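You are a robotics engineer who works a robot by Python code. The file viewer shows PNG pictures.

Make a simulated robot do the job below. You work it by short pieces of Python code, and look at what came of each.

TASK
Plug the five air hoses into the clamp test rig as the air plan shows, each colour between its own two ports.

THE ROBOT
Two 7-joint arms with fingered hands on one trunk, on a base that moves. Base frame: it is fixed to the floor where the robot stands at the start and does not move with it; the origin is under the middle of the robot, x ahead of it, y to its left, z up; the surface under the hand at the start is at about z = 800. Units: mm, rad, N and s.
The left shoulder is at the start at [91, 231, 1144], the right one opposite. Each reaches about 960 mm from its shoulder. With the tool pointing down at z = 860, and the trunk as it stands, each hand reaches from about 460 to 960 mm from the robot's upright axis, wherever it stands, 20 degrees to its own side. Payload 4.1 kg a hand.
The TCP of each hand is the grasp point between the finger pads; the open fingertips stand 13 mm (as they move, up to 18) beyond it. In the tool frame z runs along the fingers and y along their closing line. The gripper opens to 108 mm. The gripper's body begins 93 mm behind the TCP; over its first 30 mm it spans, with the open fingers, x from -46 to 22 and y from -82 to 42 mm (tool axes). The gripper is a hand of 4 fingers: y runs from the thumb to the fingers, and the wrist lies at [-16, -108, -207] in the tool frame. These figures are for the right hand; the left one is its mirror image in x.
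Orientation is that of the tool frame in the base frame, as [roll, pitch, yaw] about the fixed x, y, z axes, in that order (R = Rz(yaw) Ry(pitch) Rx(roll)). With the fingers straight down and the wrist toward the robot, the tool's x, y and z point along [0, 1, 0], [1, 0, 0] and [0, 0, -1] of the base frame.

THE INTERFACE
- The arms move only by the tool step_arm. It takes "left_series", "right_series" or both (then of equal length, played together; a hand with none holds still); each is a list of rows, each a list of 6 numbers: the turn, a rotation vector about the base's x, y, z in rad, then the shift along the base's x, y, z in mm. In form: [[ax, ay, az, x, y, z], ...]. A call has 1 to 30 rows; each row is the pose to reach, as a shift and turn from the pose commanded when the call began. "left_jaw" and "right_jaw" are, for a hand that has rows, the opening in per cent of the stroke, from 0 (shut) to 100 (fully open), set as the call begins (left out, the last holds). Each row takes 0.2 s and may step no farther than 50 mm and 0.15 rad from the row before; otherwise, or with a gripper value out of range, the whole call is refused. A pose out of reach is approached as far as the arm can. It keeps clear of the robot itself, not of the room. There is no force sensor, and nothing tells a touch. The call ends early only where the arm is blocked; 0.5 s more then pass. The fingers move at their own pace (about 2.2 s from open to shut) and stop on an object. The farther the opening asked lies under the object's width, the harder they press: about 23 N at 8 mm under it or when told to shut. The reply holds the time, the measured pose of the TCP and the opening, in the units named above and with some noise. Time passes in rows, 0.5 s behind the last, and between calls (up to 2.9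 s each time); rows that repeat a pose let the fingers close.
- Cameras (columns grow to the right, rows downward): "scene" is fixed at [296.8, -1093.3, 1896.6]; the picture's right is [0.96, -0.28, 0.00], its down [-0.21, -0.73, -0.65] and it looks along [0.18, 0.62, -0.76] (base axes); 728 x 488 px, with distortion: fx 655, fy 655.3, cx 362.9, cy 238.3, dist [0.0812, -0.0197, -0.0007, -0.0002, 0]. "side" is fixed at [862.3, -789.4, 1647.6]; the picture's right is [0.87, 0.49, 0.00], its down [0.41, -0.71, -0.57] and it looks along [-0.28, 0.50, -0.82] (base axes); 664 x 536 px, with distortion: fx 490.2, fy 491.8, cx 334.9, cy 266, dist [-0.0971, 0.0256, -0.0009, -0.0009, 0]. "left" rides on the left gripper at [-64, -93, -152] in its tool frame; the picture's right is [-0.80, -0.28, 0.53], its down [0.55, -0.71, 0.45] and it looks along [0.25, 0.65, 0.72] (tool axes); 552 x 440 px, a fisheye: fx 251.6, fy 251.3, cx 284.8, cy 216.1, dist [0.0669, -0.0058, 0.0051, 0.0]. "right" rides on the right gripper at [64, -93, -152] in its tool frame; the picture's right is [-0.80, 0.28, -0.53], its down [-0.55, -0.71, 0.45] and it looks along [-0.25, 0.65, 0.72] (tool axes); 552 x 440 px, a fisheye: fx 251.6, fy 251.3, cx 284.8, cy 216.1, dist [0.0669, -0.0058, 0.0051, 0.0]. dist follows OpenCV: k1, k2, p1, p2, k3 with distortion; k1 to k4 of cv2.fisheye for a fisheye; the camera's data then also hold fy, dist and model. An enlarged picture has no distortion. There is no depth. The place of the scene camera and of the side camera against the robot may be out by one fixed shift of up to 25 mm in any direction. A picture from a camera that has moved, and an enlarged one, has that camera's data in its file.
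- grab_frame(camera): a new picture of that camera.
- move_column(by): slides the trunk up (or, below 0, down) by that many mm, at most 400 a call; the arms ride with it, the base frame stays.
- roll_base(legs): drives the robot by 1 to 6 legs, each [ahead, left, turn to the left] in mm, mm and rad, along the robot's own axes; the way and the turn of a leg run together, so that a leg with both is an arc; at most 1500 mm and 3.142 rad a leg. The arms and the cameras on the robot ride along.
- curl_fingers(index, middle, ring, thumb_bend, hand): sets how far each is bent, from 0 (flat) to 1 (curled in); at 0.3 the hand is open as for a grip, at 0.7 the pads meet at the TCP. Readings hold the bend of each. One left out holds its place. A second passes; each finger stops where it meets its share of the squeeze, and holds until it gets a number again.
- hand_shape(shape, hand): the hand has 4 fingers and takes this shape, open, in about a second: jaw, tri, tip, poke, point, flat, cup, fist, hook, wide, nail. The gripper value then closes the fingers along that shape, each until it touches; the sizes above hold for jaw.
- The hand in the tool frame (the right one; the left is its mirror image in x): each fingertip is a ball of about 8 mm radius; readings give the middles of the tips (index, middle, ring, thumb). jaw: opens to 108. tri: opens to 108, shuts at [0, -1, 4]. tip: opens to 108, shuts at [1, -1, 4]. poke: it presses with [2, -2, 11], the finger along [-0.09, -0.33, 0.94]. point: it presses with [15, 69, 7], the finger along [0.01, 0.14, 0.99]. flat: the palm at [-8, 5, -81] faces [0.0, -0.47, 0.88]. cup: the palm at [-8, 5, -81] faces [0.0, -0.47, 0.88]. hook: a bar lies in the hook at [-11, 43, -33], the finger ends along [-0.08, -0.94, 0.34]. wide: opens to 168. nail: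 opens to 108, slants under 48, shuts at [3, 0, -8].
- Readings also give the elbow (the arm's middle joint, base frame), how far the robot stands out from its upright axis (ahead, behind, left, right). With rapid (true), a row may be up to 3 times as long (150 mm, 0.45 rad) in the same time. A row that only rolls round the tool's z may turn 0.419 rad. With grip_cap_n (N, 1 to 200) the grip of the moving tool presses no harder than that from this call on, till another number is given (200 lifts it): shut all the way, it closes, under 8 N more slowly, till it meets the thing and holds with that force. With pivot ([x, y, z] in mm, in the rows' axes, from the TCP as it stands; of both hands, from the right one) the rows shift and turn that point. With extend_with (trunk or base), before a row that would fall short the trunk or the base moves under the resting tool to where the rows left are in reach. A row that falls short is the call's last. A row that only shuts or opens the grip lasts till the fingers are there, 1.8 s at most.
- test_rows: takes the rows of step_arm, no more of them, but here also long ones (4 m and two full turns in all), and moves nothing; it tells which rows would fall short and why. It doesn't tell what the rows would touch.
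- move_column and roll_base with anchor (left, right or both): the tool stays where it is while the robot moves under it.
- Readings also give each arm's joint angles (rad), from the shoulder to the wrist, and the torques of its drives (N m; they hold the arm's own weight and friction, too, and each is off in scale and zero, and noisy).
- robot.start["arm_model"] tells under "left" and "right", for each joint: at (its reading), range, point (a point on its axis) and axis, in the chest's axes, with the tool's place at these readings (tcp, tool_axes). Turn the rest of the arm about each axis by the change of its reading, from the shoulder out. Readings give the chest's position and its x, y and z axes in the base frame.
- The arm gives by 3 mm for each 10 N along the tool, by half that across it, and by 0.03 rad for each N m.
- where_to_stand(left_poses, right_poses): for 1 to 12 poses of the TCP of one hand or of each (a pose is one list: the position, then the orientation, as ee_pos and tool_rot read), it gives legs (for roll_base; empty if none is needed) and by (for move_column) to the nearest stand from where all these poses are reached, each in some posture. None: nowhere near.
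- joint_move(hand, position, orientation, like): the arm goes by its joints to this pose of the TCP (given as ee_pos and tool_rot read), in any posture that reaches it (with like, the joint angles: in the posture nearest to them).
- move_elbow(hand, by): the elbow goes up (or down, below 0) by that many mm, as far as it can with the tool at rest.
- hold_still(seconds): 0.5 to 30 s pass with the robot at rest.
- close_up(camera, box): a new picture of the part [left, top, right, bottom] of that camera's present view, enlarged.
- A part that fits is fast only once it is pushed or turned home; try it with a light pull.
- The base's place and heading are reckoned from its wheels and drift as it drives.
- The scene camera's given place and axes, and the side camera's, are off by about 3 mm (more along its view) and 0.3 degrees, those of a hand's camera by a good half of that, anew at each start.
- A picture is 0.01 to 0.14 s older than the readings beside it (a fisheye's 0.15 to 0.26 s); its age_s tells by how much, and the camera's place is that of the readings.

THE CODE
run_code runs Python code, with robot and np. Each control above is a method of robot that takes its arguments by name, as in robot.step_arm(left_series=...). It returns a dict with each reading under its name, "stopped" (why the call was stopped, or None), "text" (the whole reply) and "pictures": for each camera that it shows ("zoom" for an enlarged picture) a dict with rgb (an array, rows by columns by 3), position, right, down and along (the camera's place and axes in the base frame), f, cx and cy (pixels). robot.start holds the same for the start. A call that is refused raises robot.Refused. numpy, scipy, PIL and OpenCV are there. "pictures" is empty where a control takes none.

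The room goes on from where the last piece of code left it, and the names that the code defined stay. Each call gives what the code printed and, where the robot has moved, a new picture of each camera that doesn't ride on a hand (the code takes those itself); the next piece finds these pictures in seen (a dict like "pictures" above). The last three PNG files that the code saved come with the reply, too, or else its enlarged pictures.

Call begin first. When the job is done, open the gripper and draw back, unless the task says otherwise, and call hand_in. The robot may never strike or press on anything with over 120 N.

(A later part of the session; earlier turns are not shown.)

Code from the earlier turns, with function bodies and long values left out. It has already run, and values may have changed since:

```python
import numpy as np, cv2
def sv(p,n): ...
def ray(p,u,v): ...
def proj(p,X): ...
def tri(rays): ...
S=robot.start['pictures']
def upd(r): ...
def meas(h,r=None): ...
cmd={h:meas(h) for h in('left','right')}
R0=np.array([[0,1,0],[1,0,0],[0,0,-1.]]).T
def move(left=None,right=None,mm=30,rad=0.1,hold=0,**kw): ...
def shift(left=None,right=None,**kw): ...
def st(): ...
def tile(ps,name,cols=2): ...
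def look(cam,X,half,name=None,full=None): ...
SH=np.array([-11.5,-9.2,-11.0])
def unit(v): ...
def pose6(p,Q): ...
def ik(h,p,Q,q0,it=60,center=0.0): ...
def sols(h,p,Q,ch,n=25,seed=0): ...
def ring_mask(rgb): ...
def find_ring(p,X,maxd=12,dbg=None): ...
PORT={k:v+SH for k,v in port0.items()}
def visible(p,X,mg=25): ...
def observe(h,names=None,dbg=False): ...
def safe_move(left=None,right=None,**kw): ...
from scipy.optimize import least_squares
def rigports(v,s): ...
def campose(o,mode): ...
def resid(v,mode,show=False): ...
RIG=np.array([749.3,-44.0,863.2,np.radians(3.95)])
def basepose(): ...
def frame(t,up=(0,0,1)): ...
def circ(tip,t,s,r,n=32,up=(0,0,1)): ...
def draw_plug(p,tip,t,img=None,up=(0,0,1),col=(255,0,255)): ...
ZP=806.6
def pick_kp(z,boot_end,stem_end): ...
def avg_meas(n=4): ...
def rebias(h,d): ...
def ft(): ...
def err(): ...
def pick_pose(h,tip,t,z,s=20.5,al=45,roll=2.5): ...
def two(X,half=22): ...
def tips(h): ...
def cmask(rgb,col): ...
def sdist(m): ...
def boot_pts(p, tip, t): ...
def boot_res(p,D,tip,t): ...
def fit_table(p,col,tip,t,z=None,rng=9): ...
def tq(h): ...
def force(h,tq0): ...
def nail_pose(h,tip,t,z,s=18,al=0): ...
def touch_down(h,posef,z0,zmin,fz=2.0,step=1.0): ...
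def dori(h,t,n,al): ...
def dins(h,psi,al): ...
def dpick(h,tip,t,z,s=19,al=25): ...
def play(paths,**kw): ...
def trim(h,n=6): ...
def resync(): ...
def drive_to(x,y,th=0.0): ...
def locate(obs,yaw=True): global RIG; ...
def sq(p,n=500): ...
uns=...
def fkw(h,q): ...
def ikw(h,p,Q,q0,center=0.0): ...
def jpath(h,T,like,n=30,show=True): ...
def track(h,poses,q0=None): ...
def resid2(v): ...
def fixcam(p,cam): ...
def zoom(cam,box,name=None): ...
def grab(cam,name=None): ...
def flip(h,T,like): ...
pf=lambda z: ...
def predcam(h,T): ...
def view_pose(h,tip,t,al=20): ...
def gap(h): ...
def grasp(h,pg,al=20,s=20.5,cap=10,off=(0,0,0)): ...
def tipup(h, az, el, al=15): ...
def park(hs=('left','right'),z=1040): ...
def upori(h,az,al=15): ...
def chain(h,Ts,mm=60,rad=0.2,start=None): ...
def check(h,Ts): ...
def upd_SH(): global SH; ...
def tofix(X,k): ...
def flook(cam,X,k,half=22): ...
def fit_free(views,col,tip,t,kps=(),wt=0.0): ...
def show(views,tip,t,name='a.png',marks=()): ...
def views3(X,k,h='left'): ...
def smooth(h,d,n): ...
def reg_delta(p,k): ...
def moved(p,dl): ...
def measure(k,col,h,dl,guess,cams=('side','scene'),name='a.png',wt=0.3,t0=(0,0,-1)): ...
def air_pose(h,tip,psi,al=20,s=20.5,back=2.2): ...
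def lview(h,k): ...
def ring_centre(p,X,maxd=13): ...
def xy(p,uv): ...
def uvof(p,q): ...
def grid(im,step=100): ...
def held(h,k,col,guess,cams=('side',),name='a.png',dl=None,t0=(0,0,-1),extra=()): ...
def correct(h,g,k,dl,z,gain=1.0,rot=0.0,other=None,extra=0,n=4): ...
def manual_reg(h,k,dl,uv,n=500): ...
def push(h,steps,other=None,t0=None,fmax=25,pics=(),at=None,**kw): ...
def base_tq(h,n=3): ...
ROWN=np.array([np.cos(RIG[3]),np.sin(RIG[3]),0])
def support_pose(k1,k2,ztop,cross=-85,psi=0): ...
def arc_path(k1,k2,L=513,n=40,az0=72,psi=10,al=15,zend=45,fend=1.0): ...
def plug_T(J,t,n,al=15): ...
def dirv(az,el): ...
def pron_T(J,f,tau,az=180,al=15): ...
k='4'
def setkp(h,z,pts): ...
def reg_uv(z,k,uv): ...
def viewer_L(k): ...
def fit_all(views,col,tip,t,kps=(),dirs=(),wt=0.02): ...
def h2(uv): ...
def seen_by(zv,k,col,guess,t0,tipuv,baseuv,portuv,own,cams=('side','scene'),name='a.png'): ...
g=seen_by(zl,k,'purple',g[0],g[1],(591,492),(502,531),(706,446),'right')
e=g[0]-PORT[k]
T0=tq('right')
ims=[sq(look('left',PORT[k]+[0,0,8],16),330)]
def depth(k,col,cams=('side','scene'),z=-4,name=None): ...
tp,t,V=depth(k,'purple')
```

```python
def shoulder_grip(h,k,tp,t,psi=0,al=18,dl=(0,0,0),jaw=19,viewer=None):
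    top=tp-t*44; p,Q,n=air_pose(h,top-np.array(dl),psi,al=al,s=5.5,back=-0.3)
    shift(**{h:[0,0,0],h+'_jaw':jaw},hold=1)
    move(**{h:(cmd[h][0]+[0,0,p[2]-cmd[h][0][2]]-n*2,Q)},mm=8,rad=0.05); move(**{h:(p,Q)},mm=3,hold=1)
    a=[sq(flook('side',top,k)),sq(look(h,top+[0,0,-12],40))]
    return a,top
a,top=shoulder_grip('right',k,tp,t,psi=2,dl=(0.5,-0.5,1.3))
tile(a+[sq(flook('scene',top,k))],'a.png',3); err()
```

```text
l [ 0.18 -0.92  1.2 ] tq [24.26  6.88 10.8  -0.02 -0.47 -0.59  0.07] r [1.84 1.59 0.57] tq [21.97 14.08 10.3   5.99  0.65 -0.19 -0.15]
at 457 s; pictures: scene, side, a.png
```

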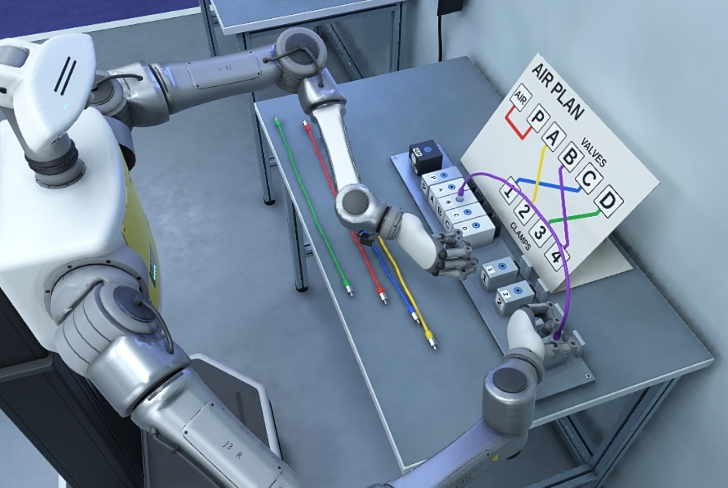

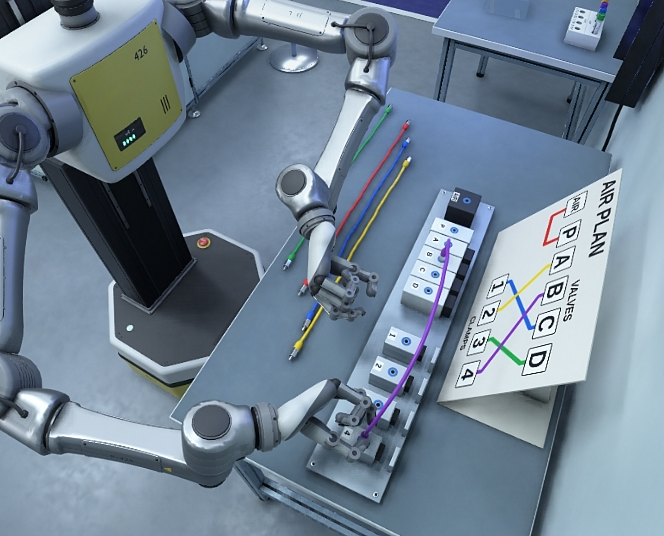

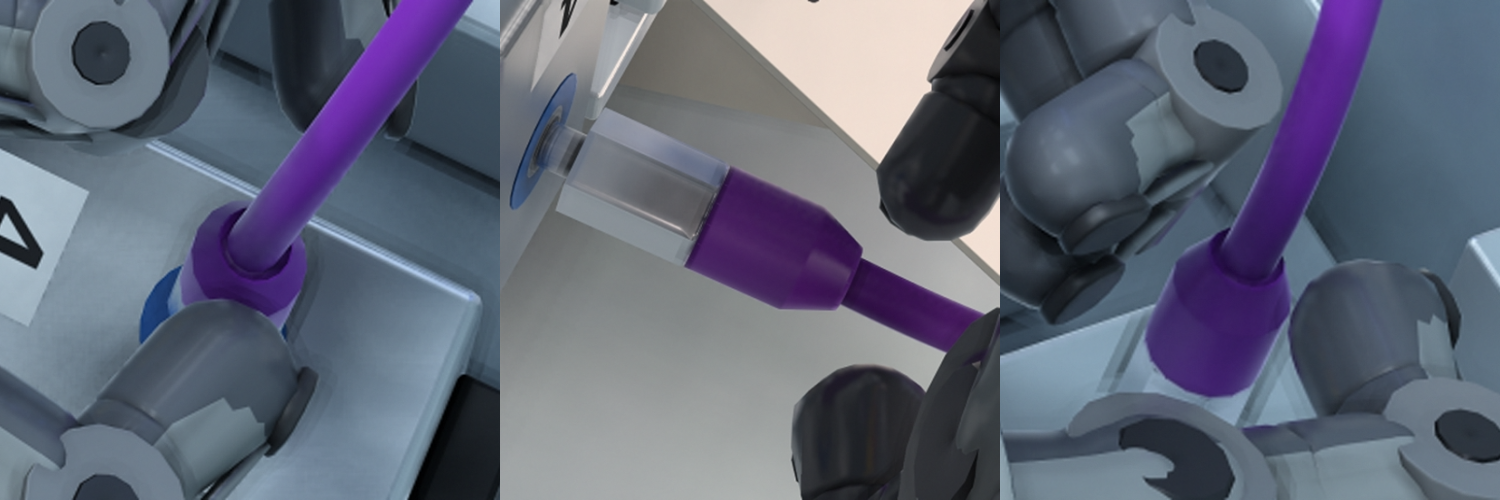

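```python
def press_home(h,k,lean=(0,0,0),fmax=24,pull=3.5):
    T0=base_tq(h,4)
    shift(**{h:[0,0,0],h+'_jaw':0},grip_cap_n=8,hold=4); shift(**{h:list(lean)},grip_cap_n=200,hold=2); print('closed',gap(h),force(h,T0).round(1))
    ims=[sq(look(h,PORT[k]+[0,0,22],40),400)]; out=[]
    for i in range(12):
        shift(**{h:[0,0,-2.5]}); F=force(h,T0); out.append(round(F[2],1))
        if F[2]>fmax or gap(h)>25: break
    print('push',out,F.round(1),gap(h)); ims.append(sq(look(h,PORT[k]+[0,0,22],40),400))
    shift(**{h:[0,0,max(0,F[2]-5)*0.55]},mm=3); out=[]
    for i in range(10):
        F=force(h,T0); out.append(round(F[2],1))
        if F[2]<-pull+1.5: break
        shift(**{h:[0,0,1.1]})
    print('pull',out); ims.append(sq(look(h,PORT[k]+[0,0,22],40),400))
    shift(**{h:[0,0,-12]},mm=3,hold=1); print('again',force(h,T0).round(1)); shift(**{h:[0,0,9]},mm=3)
    shift(**{h:[0,0,0],h+'_jaw':19},hold=3); ims.append(sq(look(h,PORT[k]+[0,0,22],40),400))
    return ims
shift(right=[-1.3,-0.5,0])
ims=press_home('right',k,lean=(-2.5,0,0)); tile(ims,'a.png',4); _=depth(k,'purple',z=-9)
```

```text
closed 18.200000000000003 [-0.7  0.4  2.1]
push [np.float64(6.6), np.float64(9.3), np.float64(12.7), np.float64(11.0), np.float64(13.0), np.float64(17.5), np.float64(21.4), np.float64(25.8)] [-0.8  0.3 25.8] 15.9
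pull [np.float64(6.6), np.float64(3.9), np.float64(2.2), np.float64(2.1), np.float64(-0.6), np.float64(-1.2), np.float64(-4.2)]
again [ 0.3  1.5 14.8]
tip z -8.7 tilt [-1.5 -0. ] res 0.46
at 478 s; pictures: scene, side, a.png
```

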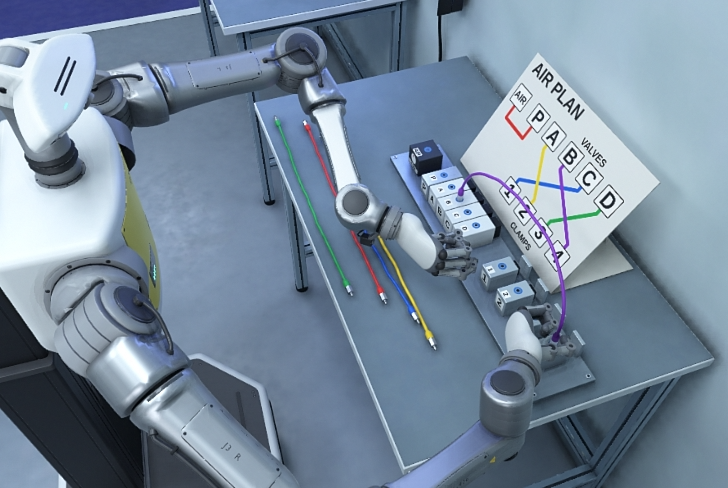

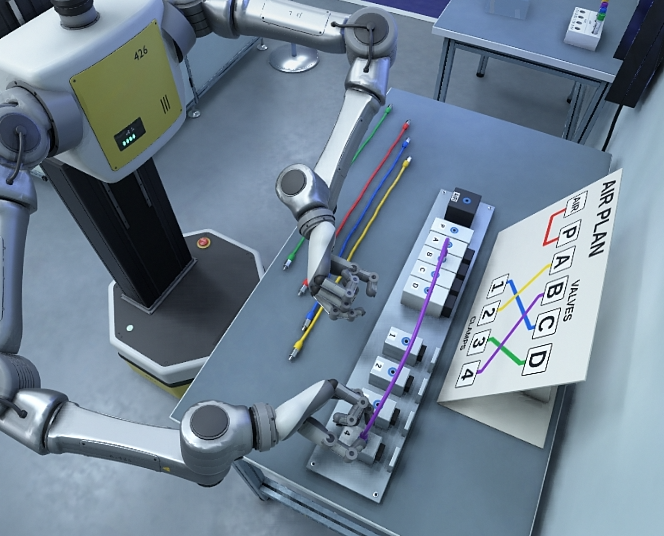

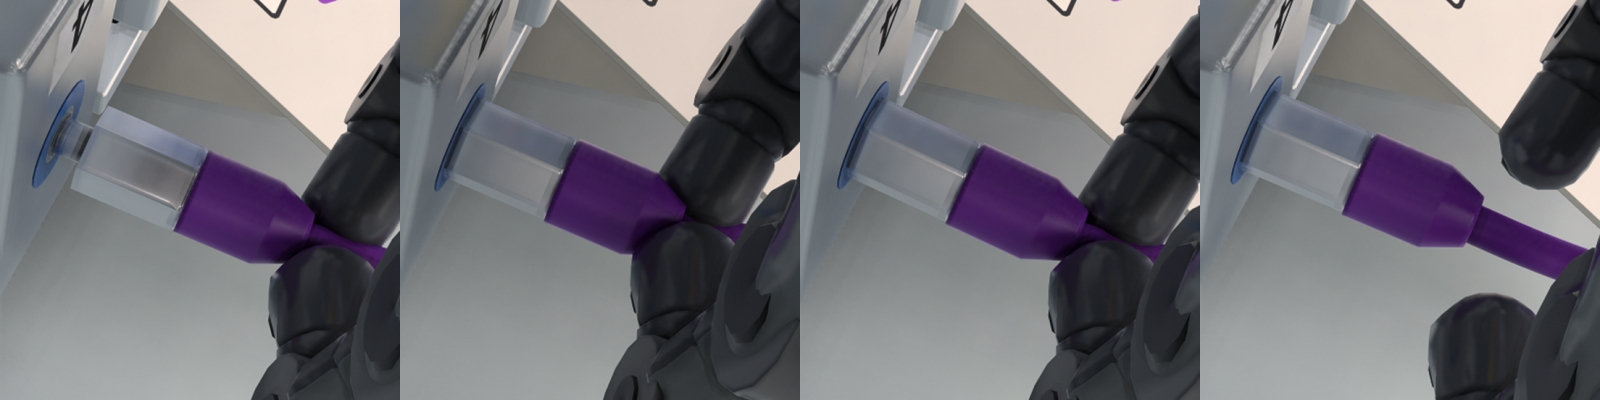

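```python
shift(right=[-45,-3,10],mm=10); safe_move(right=(np.array([660,-660,1000.]),dins('right',0,40)),mm=25)
park(('right',)); st()
pg=(np.array([596,-512,ZP])+[6,-4,0],unit([0.05,-1,0]))
T=view_pose('left',*pg); safe_move(left=(T[0]+[0,40,90],T[1]),mm=30); safe_move(left=T,hold=1); st()
z=look('left',pg[0]-pg[1]*22,36); g=fit_table(z,'yellow',*pg); print(g)
tile([sq(draw_plug(z,g[0],g[1])),sq(grab('left')),sq(look('side',g[0]-SH+[0,50,0],40))],'a.png',3)
```

```text
left [ 700.6 -416.6  937.5] err [ 0.18 -0.22  2.3 ] rot err deg [ 0.08 -0.06 -0.07] w 23.3 q [1.464, 0.564, -1.778, 1.78, -0.319, -0.857, 0.654] elb [475.7, 15.0, 1115.0]
right [ 587.7 -629.9 1040.5] err [0.2 0.3 0.5] rot err deg [ 0.23 -0.09  0.41] w 21.0 q [2.178, 1.587, -2.162, 2.306, 1.211, -0.895, 1.248] elb [208.7, -855.4, 1319.4]
base [7.5, -300.2, -0.006] chest [10.4, -299.2, 1120.5] t 485.9
left [ 589.1 -444.8  849.3] err [ 0.13 -1.19 -0.57] rot err deg [0.17 0.2  0.06] w 23.3 q [0.991, 0.264, -1.126, 1.908, 0.372, -1.59, 1.724] elb [421.9, -46.8, 930.2]
right [ 587.9 -630.3 1040.5] err [ 0.4 -0.1  0.5] rot err deg [ 0.06 -0.15  0.53] w 21.0 q [2.178, 1.583, -2.162, 2.304, 1.21, -0.895, 1.246] elb [211.4, -851.6, 1321.2]
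base [7.5, -300.2, -0.006] chest [10.9, -300.7, 1120.5] t 491.9
(array([ 597.66, -524.73,  806.6 ]), array([ 0.03, -1.  ,  0.  ]), 0.17471603316507678)
at 492 s; pictures: scene, side, a.png
```

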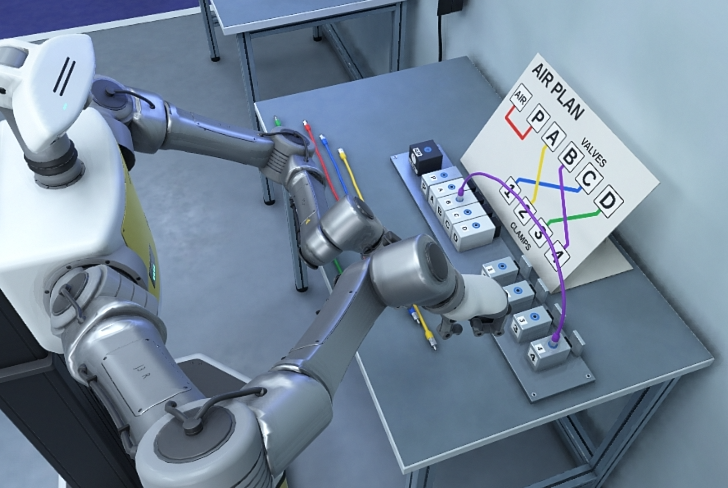

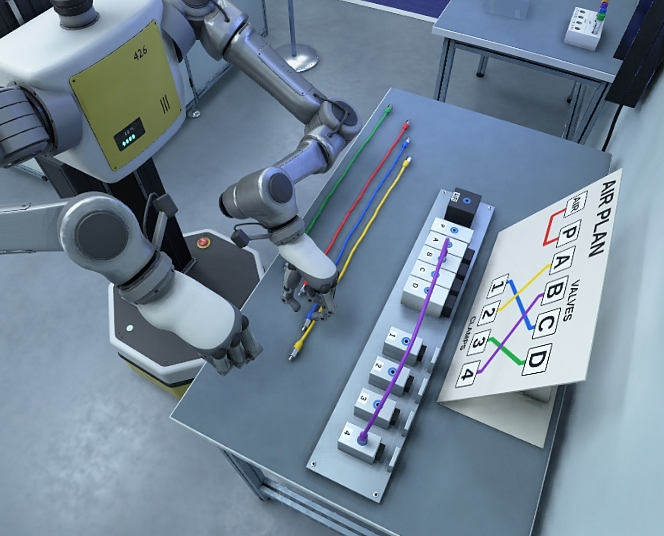

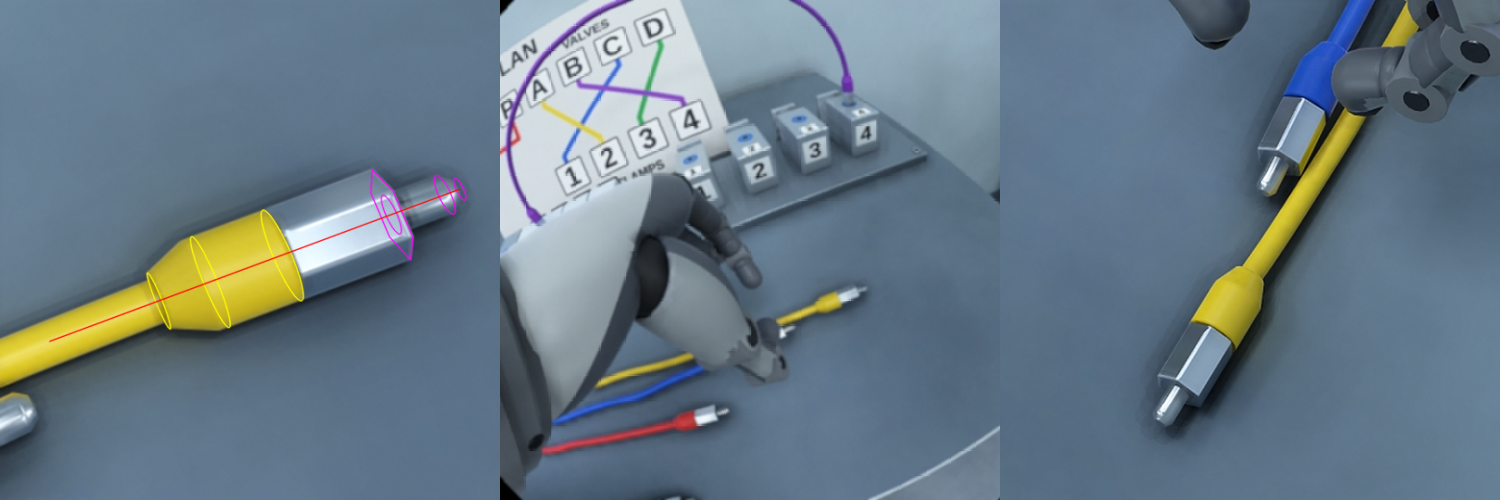

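```python
pg=g[:2]
upd(robot.move_elbow(hand='left',by=220)); st()
def uporiL(az,al=15):
    a=np.radians(az); return dori('left',[0,0,1],[np.cos(a),np.sin(a),0],al)
NPO={'right':np.array([2.5,-0.5,-4.]),'left':np.array([-2.5,-0.5,-4.])}
def arcL(k1,k2,L,start,n=32,az0=-70,psi=0,al=15,zend=30,off=45):
    # left hand from tip-up above k1 to tip-down above k2, in a plane 'off' mm on the robot's side at mid way
    from scipy.optimize import brentq
    J0=PORT[k1]+[0,0,34]; d=PORT[k2]-PORT[k1]; span=np.linalg.norm(d); d=d/span
    half=brentq(lambda a:L*np.sin(a)/a-np.hypot(span,zend),0.05,3.1); mid=np.pi/2-np.arctan2(zend,span); P=[]
    for f in np.linspace(0,1,n+1)[1:]:
        hh=max(half*f,1e-3); ch=L*np.sin(hh)/hh-10*min(1,4*f)*(1-f); ang=mid*f
        J=J0+ch*(np.sin(ang)*d+np.cos(ang)*np.array([0,0,1.]))-ROWN*off
        th=np.pi*f; t=np.sin(th)*d+np.cos(th)*np.array([0,0,1.]); u=np.cos(th)*d-np.sin(th)*np.array([0,0,1.])
        b0=-(np.radians(az0)-RIG[3]); b1=-np.radians(psi); b=b0+(b1-b0)*f
        Q=dori('left',t,np.cos(b)*ROWN+np.sin(b)*u,al); P.append((J+t*24-Q@NPO['left'],Q))
    return P
LIFT=[(np.array([600,-440,960.]),tipup('left',-86,35)),(np.array([605,-330,1160.]),tipup('left',-86,70)),(np.array([610,-220,1340.]),uporiL(-78)),(np.array([615,-190,1460.]),uporiL(-72)),(np.array([700,-182,1470.]),uporiL(-68))]
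A=arcL('A','2',515,None)
check('left',[dpick('left',*pg,830,al=18)]+LIFT+A[3::4])
```

```text
left [ 588.4 -444.2  849. ] err [-0.57 -0.59 -0.87] rot err deg [-0.    0.09  0.15] w 23.3 q [1.564, 0.457, -1.737, 1.963, 0.625, -1.178, 2.349] elb [483.7, -36.4, 1147.0]
right [ 588.2 -629.8 1040.9] err [0.7 0.4 0.9] rot err deg [ 0.06 -0.15  0.53] w 21.0 q [2.164, 1.585, -2.152, 2.306, 1.203, -0.897, 1.251] elb [213.4, -856.0, 1319.1]
base [7.5, -300.2, -0.006] chest [11.7, -300.8, 1122.9] t 493.4
[ 598. -506.  822.] [ 1.57  0.27 -1.75  1.74  0.68 -1.14  2.29] 0.0 0.67
[ 600. -440.  960.] [ 1.39  0.68 -1.53  2.08  0.29 -0.94  2.58] 0.0 0.42
[ 605. -330. 1160.] [ 1.12  0.99 -1.07  2.21  0.1  -0.58  2.87] 0.0 0.13
[ 610. -220. 1340.] [ 1.04  1.09 -0.65  2.24  0.23 -0.62  3.  ] 0.0 0.0
[ 615. -190. 1460.] [ 1.35  1.23 -0.68  2.15  0.52 -0.71  2.97] 0.0 0.03
[ 700. -182. 1470.] [ 1.41  1.12 -0.76  1.9   0.51 -0.65  2.87] 0.0 0.13
[ 725. -286. 1415.] [ 1.64  0.98 -1.03  1.86  0.51 -0.88  2.65] 0.0 0.36
[ 731. -376. 1370.] [ 1.83  0.78 -1.25  1.78  0.49 -1.13  2.45] 0.0 0.55
[ 736. -451. 1307.] [ 1.94  0.57 -1.46  1.67  0.42 -1.27  2.27] 0.0 0.73
[ 740. -505. 1229.] [ 1.99  0.38 -1.67  1.56  0.34 -1.32  2.09] 0.0 0.69
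[ 742. -534. 1141.] [ 1.99  0.23 -1.88  1.48  0.24 -1.3   1.93] 0.0 0.63
[ 742. -538. 1053.] [ 1.97  0.14 -2.1   1.44  0.12 -1.23  1.78] 0.0 0.47
[ 741. -518.  972.] [ 1.96  0.11 -2.3   1.45 -0.02 -1.1   1.65] 0.0 0.26
[ 739. -479.  905.] [ 1.97  0.11 -2.48  1.48 -0.17 -0.91  1.54] 0.0 0.09
26 every row is in reach
at 493 s; pictures: scene, side
```

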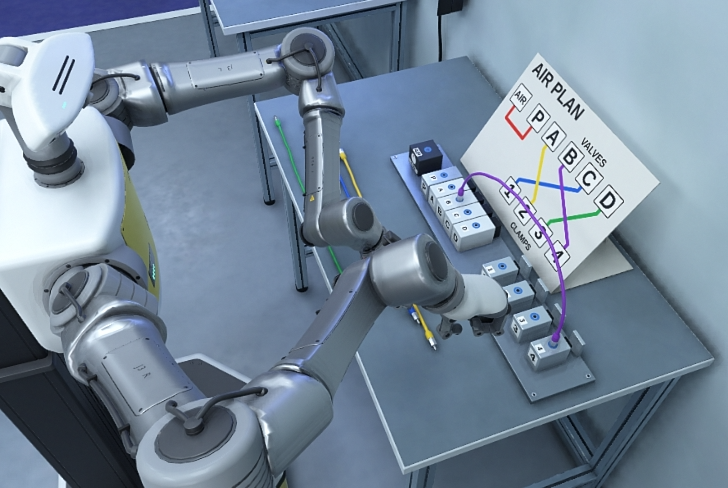

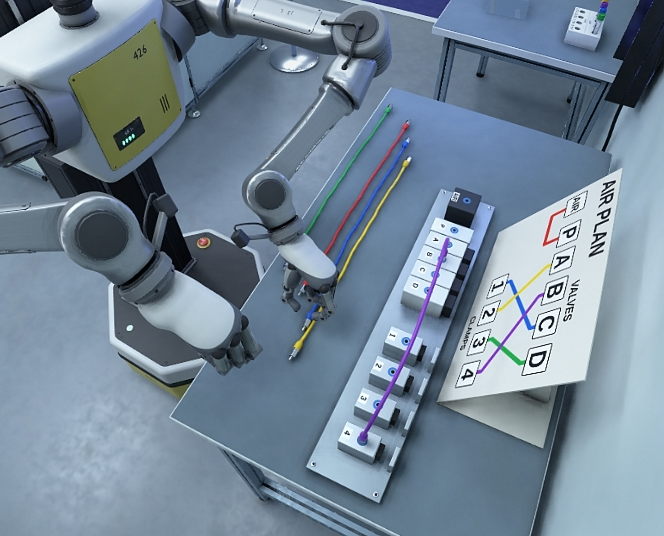

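```python
safe_move(right=(np.array([590,-740,1040.]),R0))
ims=grasp('left',pg,al=19); tile(ims,'a.png',3)
LIFT=[(np.array([615,-450,960.]),tipup('left',-86,35)),(np.array([630,-330,1160.]),tipup('left',-86,70)),(np.array([640,-170,1340.]),uporiL(-80)),(np.array([640,-150,1450.]),uporiL(-75)),(np.array([690,-182,1465.]),uporiL(-70))]
if gap('left')>16:
    for i,T in enumerate(LIFT):
        if not safe_move(left=T,mm=15 if i<3 else 8,rad=0.08): break
    print(gap('left')); st(); sv(look('left',meas('left')[0],36),'b.png')
```

```text
809.5 [ 2.3  -2.01 -0.08] [0.6  0.13 0.05]
808.3 [ 0.63 -0.18  3.16] [-0.1   0.03  1.95]
gap 23.700000000000003
gap 21.3
21.700000000000003
left [ 688.6 -181.8 1464.6] err [-1.4  0.2 -0.4] rot err deg [ 0.11  0.2  -0.15] w 4.3 q [1.286, 0.988, -0.497, 1.948, 0.632, -0.778, 2.618] elb [399.3, 171.3, 1152.8]
right [ 590.  -740.3 1042. ] err [ 0.  -0.3  2. ] rot err deg [ 0.   -0.15  0.53] w 21.0 q [2.107, 1.763, -2.121, 2.157, 1.351, -0.853, 0.867] elb [160.3, -883.1, 1285.4]
base [7.5, -300.2, -0.006] chest [10.9, -298.6, 1124.2] t 519.1
at 519 s; pictures: scene, side, a.png, b.png
```

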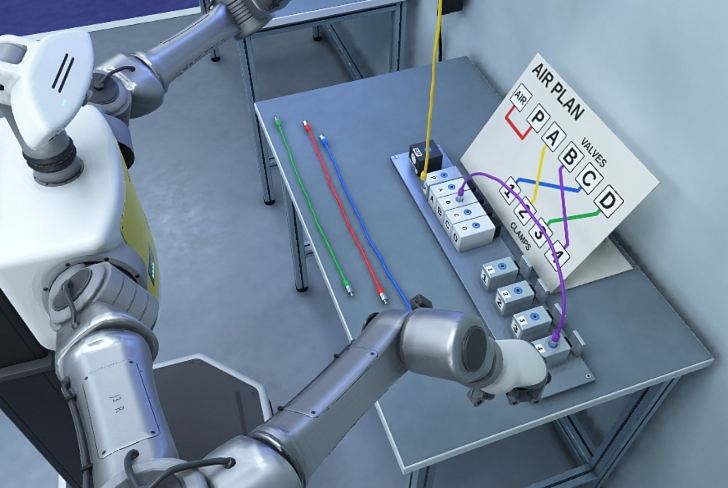

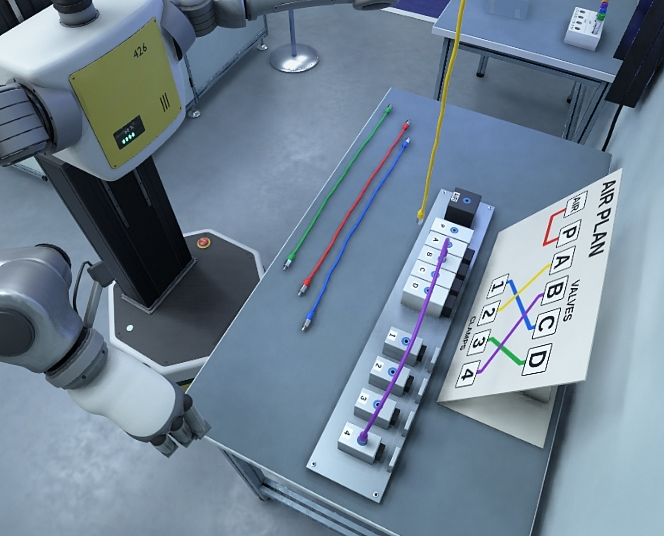

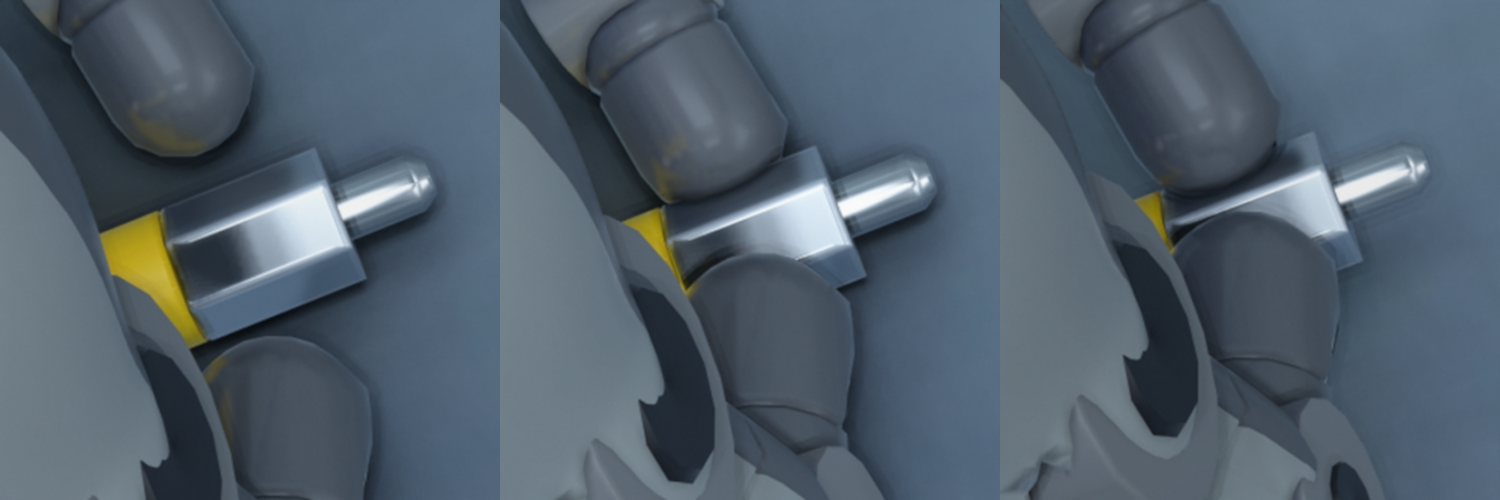

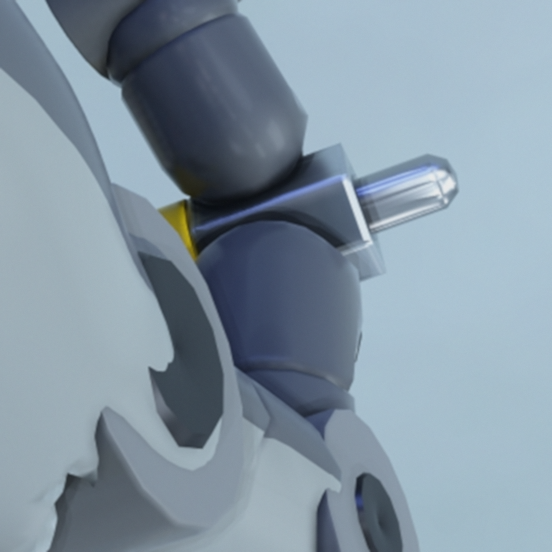

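```python
import inspect, types
names=[n for n,v in globals().items() if isinstance(v,types.FunctionType)]
r=upd(robot.hold_still(seconds=1.0)); st()
a=grab('side'); b=grab('scene')
X=np.array([692,-184,900.])
V=[flook('side',X,'A',60),flook('scene',X,'A',60)]
tile([sq(v,600) for v in V],'a.png')
for c in('side','scene'): print(proj(S[c],tofix(X,'A')))
print(gap('left'),gap('right'))
```

```text
left [ 688.8 -182.  1464.5] err [-1.2  0.  -0.5] rot err deg [ 0.08  0.46 -0.3 ] w 4.3 q [1.286, 0.988, -0.497, 1.948, 0.632, -0.778, 2.618] elb [399.3, 171.3, 1152.8]
right [ 590.2 -740.4 1041.9] err [ 0.2 -0.4  1.9] rot err deg [ 0.   -0.15  0.53] w 21.0 q [2.107, 1.763, -2.121, 2.157, 1.351, -0.853, 0.867] elb [157.4, -881.6, 1287.9]
base [7.5, -300.2, -0.006] chest [11.0, -298.7, 1124.2] t 520.5
[417.65 221.19]
[423.83 183.07]
21.700000000000003 38.3
at 521 s; pictures: scene, side, a.png
```

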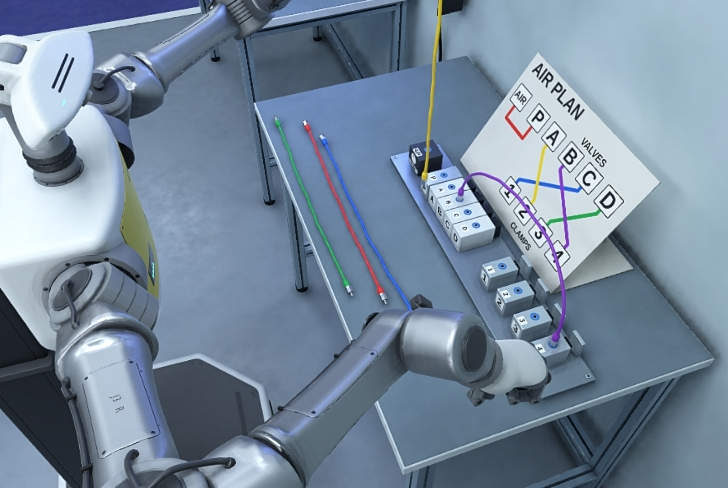

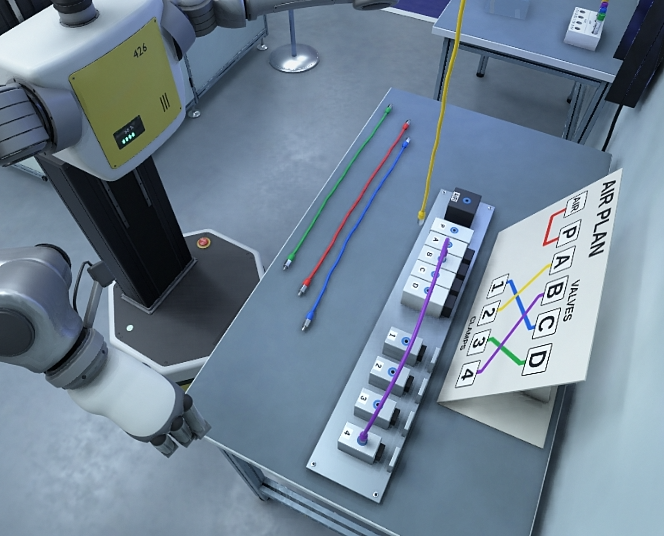

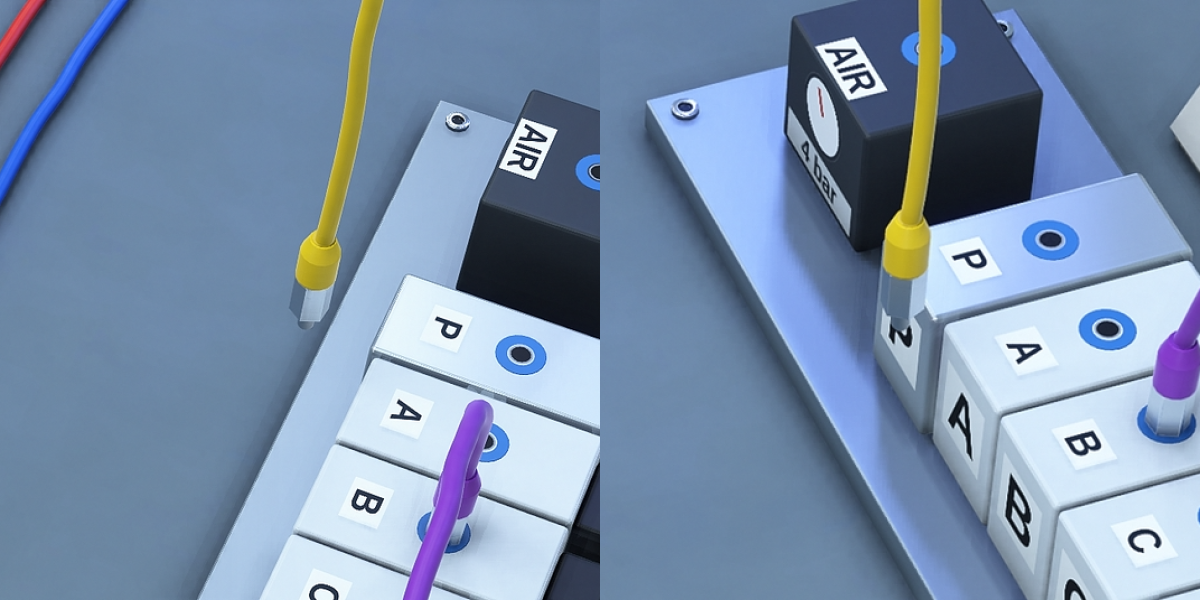

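```python
V=[flook('side',X,'A',60),flook('scene',X,'A',60)]
def unsq(p,uv,n=600): return uv[0]*p['rgb'].shape[1]/n, uv[1]*p['rgb'].shape[0]/n
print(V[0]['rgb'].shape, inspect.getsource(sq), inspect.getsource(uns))
g0=tri([ray(V[0],*uns(V[0],(305,326),600)),ray(V[1],*uns(V[1],(300,326),600))]); print(g0)
g0=g0[0] if isinstance(g0,tuple) else g0
for i in range(3):
    g,_=measure('A','yellow',None,None,g0); print(g[0]); g0=g[0]
    upd(robot.hold_still(seconds=0.6))
```

```text
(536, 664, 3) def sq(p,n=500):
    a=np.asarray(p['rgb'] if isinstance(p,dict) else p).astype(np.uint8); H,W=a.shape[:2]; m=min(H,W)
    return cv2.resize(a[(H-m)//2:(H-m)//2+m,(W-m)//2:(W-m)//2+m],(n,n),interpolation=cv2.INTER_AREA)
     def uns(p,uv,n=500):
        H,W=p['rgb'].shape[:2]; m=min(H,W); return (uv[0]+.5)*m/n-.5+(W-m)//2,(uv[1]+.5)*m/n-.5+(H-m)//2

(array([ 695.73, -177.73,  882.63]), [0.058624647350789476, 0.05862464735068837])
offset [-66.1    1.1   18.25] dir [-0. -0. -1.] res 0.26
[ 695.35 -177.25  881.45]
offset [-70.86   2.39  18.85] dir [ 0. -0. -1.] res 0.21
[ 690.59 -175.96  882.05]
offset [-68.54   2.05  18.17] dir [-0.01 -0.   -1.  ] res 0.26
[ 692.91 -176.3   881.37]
at 523 s; pictures: scene, side, a.png
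```

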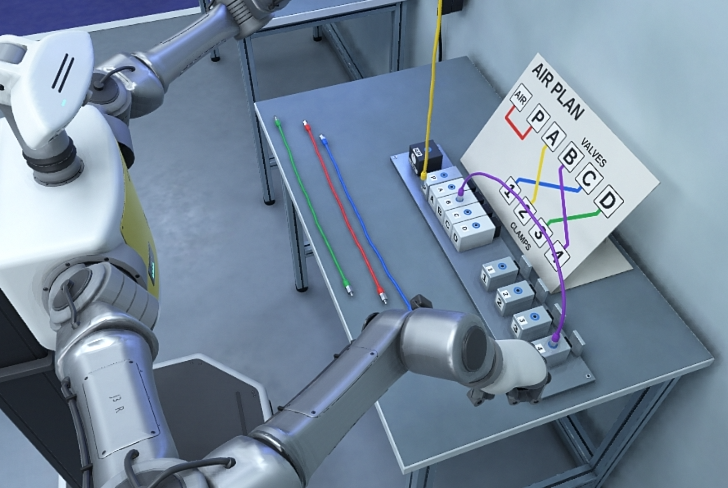

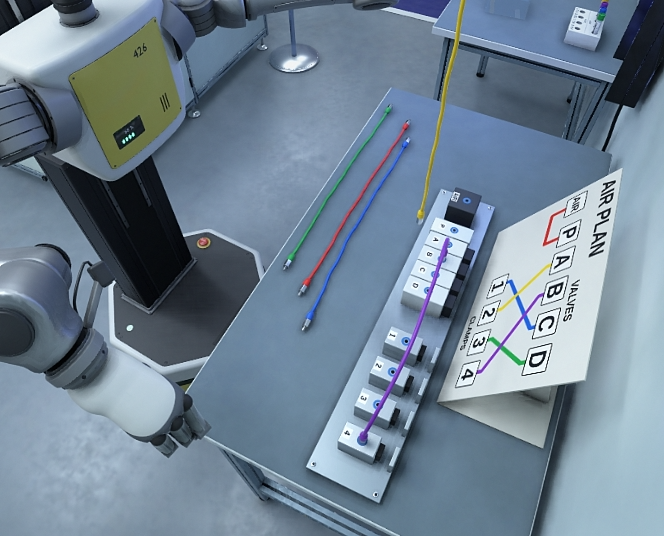

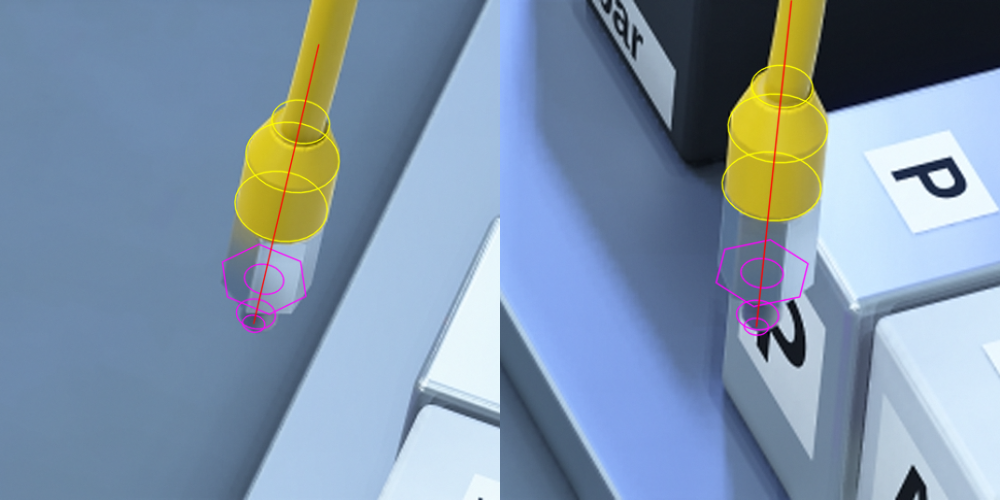

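```python
tipY=np.array([693,-176.5,881.6])
p,Q,n=air_pose('right',tipY,-18,al=20)
print(p,n)
T1=(np.array([600,-420,1000.]),dins('right',-5,30))
T2=(p-n*55+[0,0,25],Q); T3=(p-n*40,Q); T4=(p,Q)
pA,QA,nA=air_pose('right',PORT['A']+[0,0,-9],-18,al=20)
check('right',[T1,T2,T3,T4,(pA,QA)])
```

```text
[ 698.9  -177.35  901.06] [ 0.97 -0.24  0.  ]
[ 600. -420. 1000.] [ 1.71  1.29 -2.05  2.33 -0.3  -0.57  0.83] 0.0 0.19
[ 646. -164.  926.] [ 1.69  0.36 -1.97  1.89  0.02 -1.28  0.88] 0.0 0.6
[ 660. -168.  901.] [ 1.65  0.35 -2.    1.82 -0.02 -1.24  0.89] 0.0 0.57
[ 699. -177.  901.] [ 1.64  0.37 -2.    1.73 -0.04 -1.13  0.9 ] 0.0 0.56
[ 767. -179.  874.] [ 1.58  0.33 -2.01  1.45 -0.1  -0.91  0.94] 0.0 0.55
12 every row is in reach
at 523 s; pictures: scene, side
```

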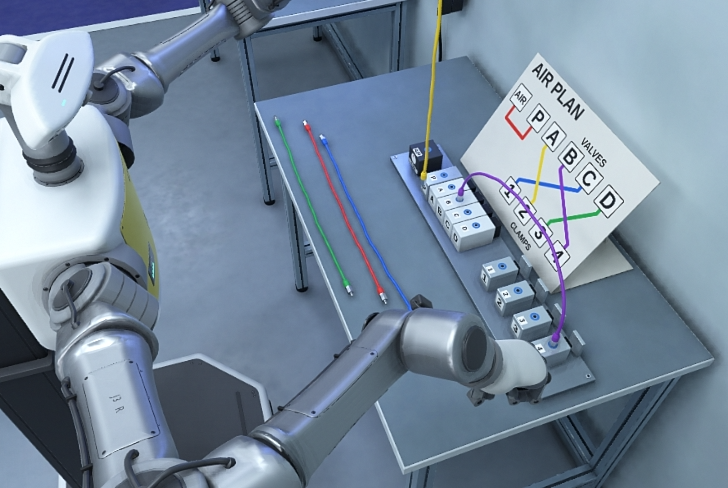

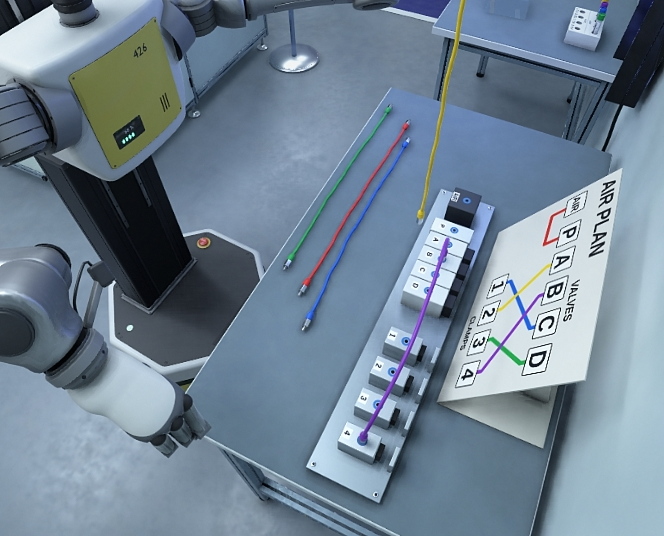

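```python
move(right=T1,mm=40,rad=0.12,right_jaw=21)
move(right=T2,mm=30,rad=0.1); move(right=T3,mm=10,hold=2)
st()
full=grab('right'); z=look('right',tipY+[0,0,15],60,full=full)
tile([sq(full,600),sq(z,600)],'a.png')
print('A visible',visible(full,PORT['A']))
for k in('A','P','AIR'):
    if visible(full,PORT[k]):
        zz=look('right',PORT[k],32); print(k,reg_delta(zz,k))
```

```text
left [ 688.8 -178.9 1464.5] err [-1.2  3.1 -0.5] rot err deg [ 0.07  0.32 -0.34] w 4.2 q [1.281, 0.986, -0.497, 1.953, 0.625, -0.778, 2.621] elb [400.2, 172.7, 1153.1]
right [ 661.4 -166.3  900.6] err [ 1.31  1.38 -0.46] rot err deg [-0.32  0.24  0.19] w 23.3 q [1.621, 0.349, -1.97, 1.826, -0.031, -1.25, 0.857] elb [481.5, -521.5, 1153.9]
base [7.5, -300.2, -0.006] chest [12.3, -296.8, 1126.4] t 530.9
A visible True
A (array([-0.11,  0.12, -0.92]), np.float64(17.71956406943716))
P (array([-0.05, -0.2 , -0.99]), np.float64(17.06884545854398))
AIR (array([ 0.02, -0.23, -1.14]), np.float64(16.94077152599578))
at 531 s; pictures: scene, side, a.png
```

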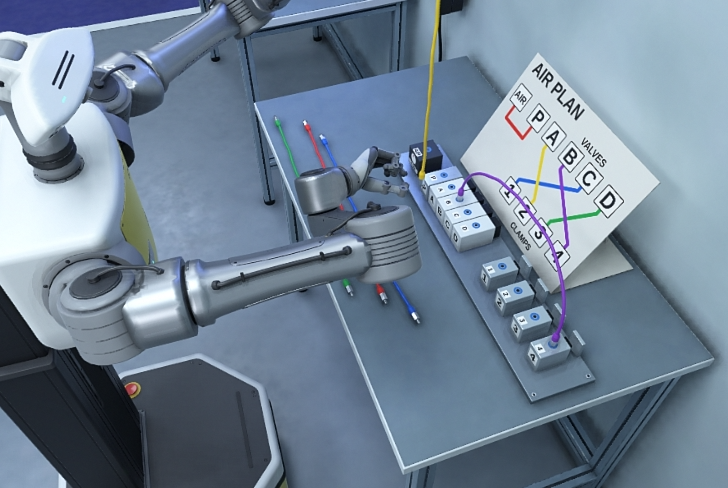

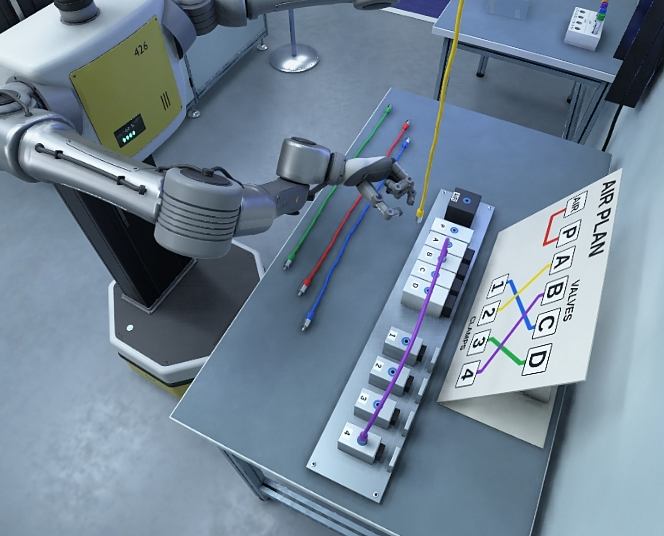

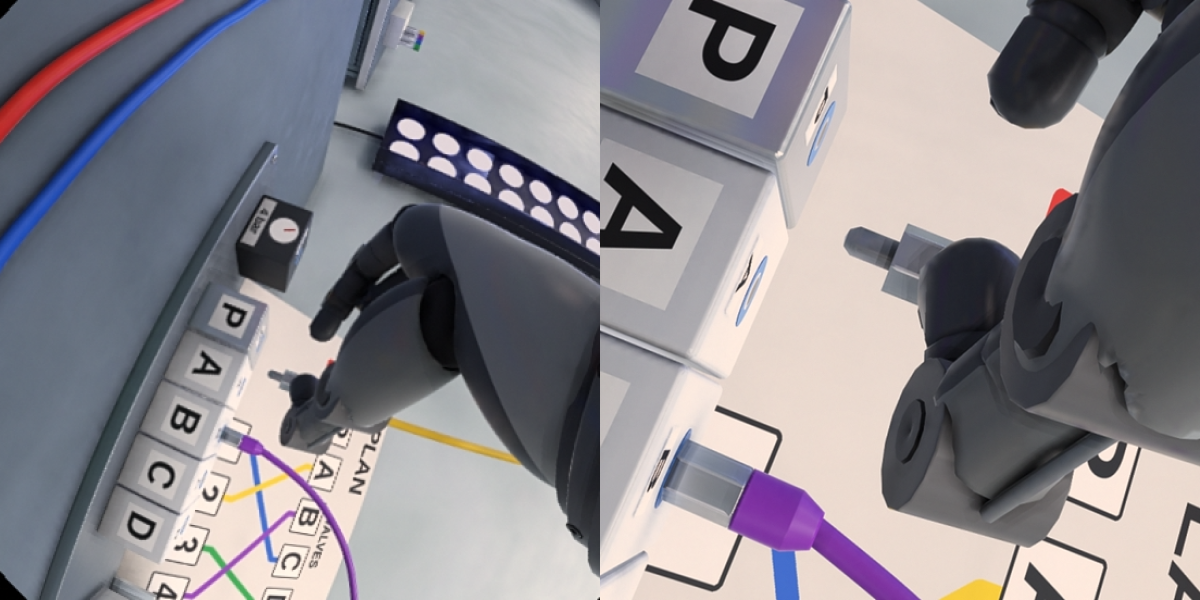

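```python
gs=[]
for i in range(4):
    g,_=measure('A','yellow',None,None,tipY); gs.append(g[0])
    upd(robot.hold_still(seconds=0.5))
tipY=np.mean(gs,0); print(tipY)
dlR=np.array([-0.1,0,-1.0])
p,Q,n=air_pose('right',tipY-dlR,-18,al=20)
move(right=(p-n*20,Q),mm=8); move(right=(p,Q),mm=4,hold=2); st()
tile([sq(flook('side',tipY+[0,0,20],'A',30)),sq(flook('scene',tipY+[0,0,20],'A',30)),sq(look('right',tipY+[0,0,15],40))],'a.png',3)
print(tips('right'))
```

```text
offset [-71.27   3.26  18.24] dir [-0.01 -0.04 -1.  ] res 0.25
offset [-71.43   3.77  18.23] dir [-0.   -0.02 -1.  ] res 0.23
offset [-71.38   5.12  17.91] dir [-0.    0.01 -1.  ] res 0.25
offset [-71.19   4.61  18.03] dir [ 0.01  0.   -1.  ] res 0.23
[ 690.13 -174.16  881.3 ]
left [ 690.8 -179.6 1465.1] err [0.8 2.4 0.1] rot err deg [-0.04  0.3  -0.28] w 4.4 q [1.26, 0.983, -0.494, 1.967, 0.607, -0.775, 2.627] elb [400.6, 173.2, 1158.3]
right [ 696.  -173.6  903.1] err [-0.13  1.41  1.34] rot err deg [-0.35  0.19  0.25] w 23.3 q [1.599, 0.365, -1.972, 1.724, -0.059, -1.143, 0.86] elb [481.1, -528.7, 1157.1]
base [7.5, -300.2, -0.006] chest [12.9, -297.5, 1135.3] t 535.8
[[  1.7  20.   -7.3]
 [ -9.7  -3.7 -50.4]
 [-27.5  -7.3 -59.7]
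 [ -0.2 -19.4  -8.7]]
at 536 s; pictures: scene, side, a.png
```

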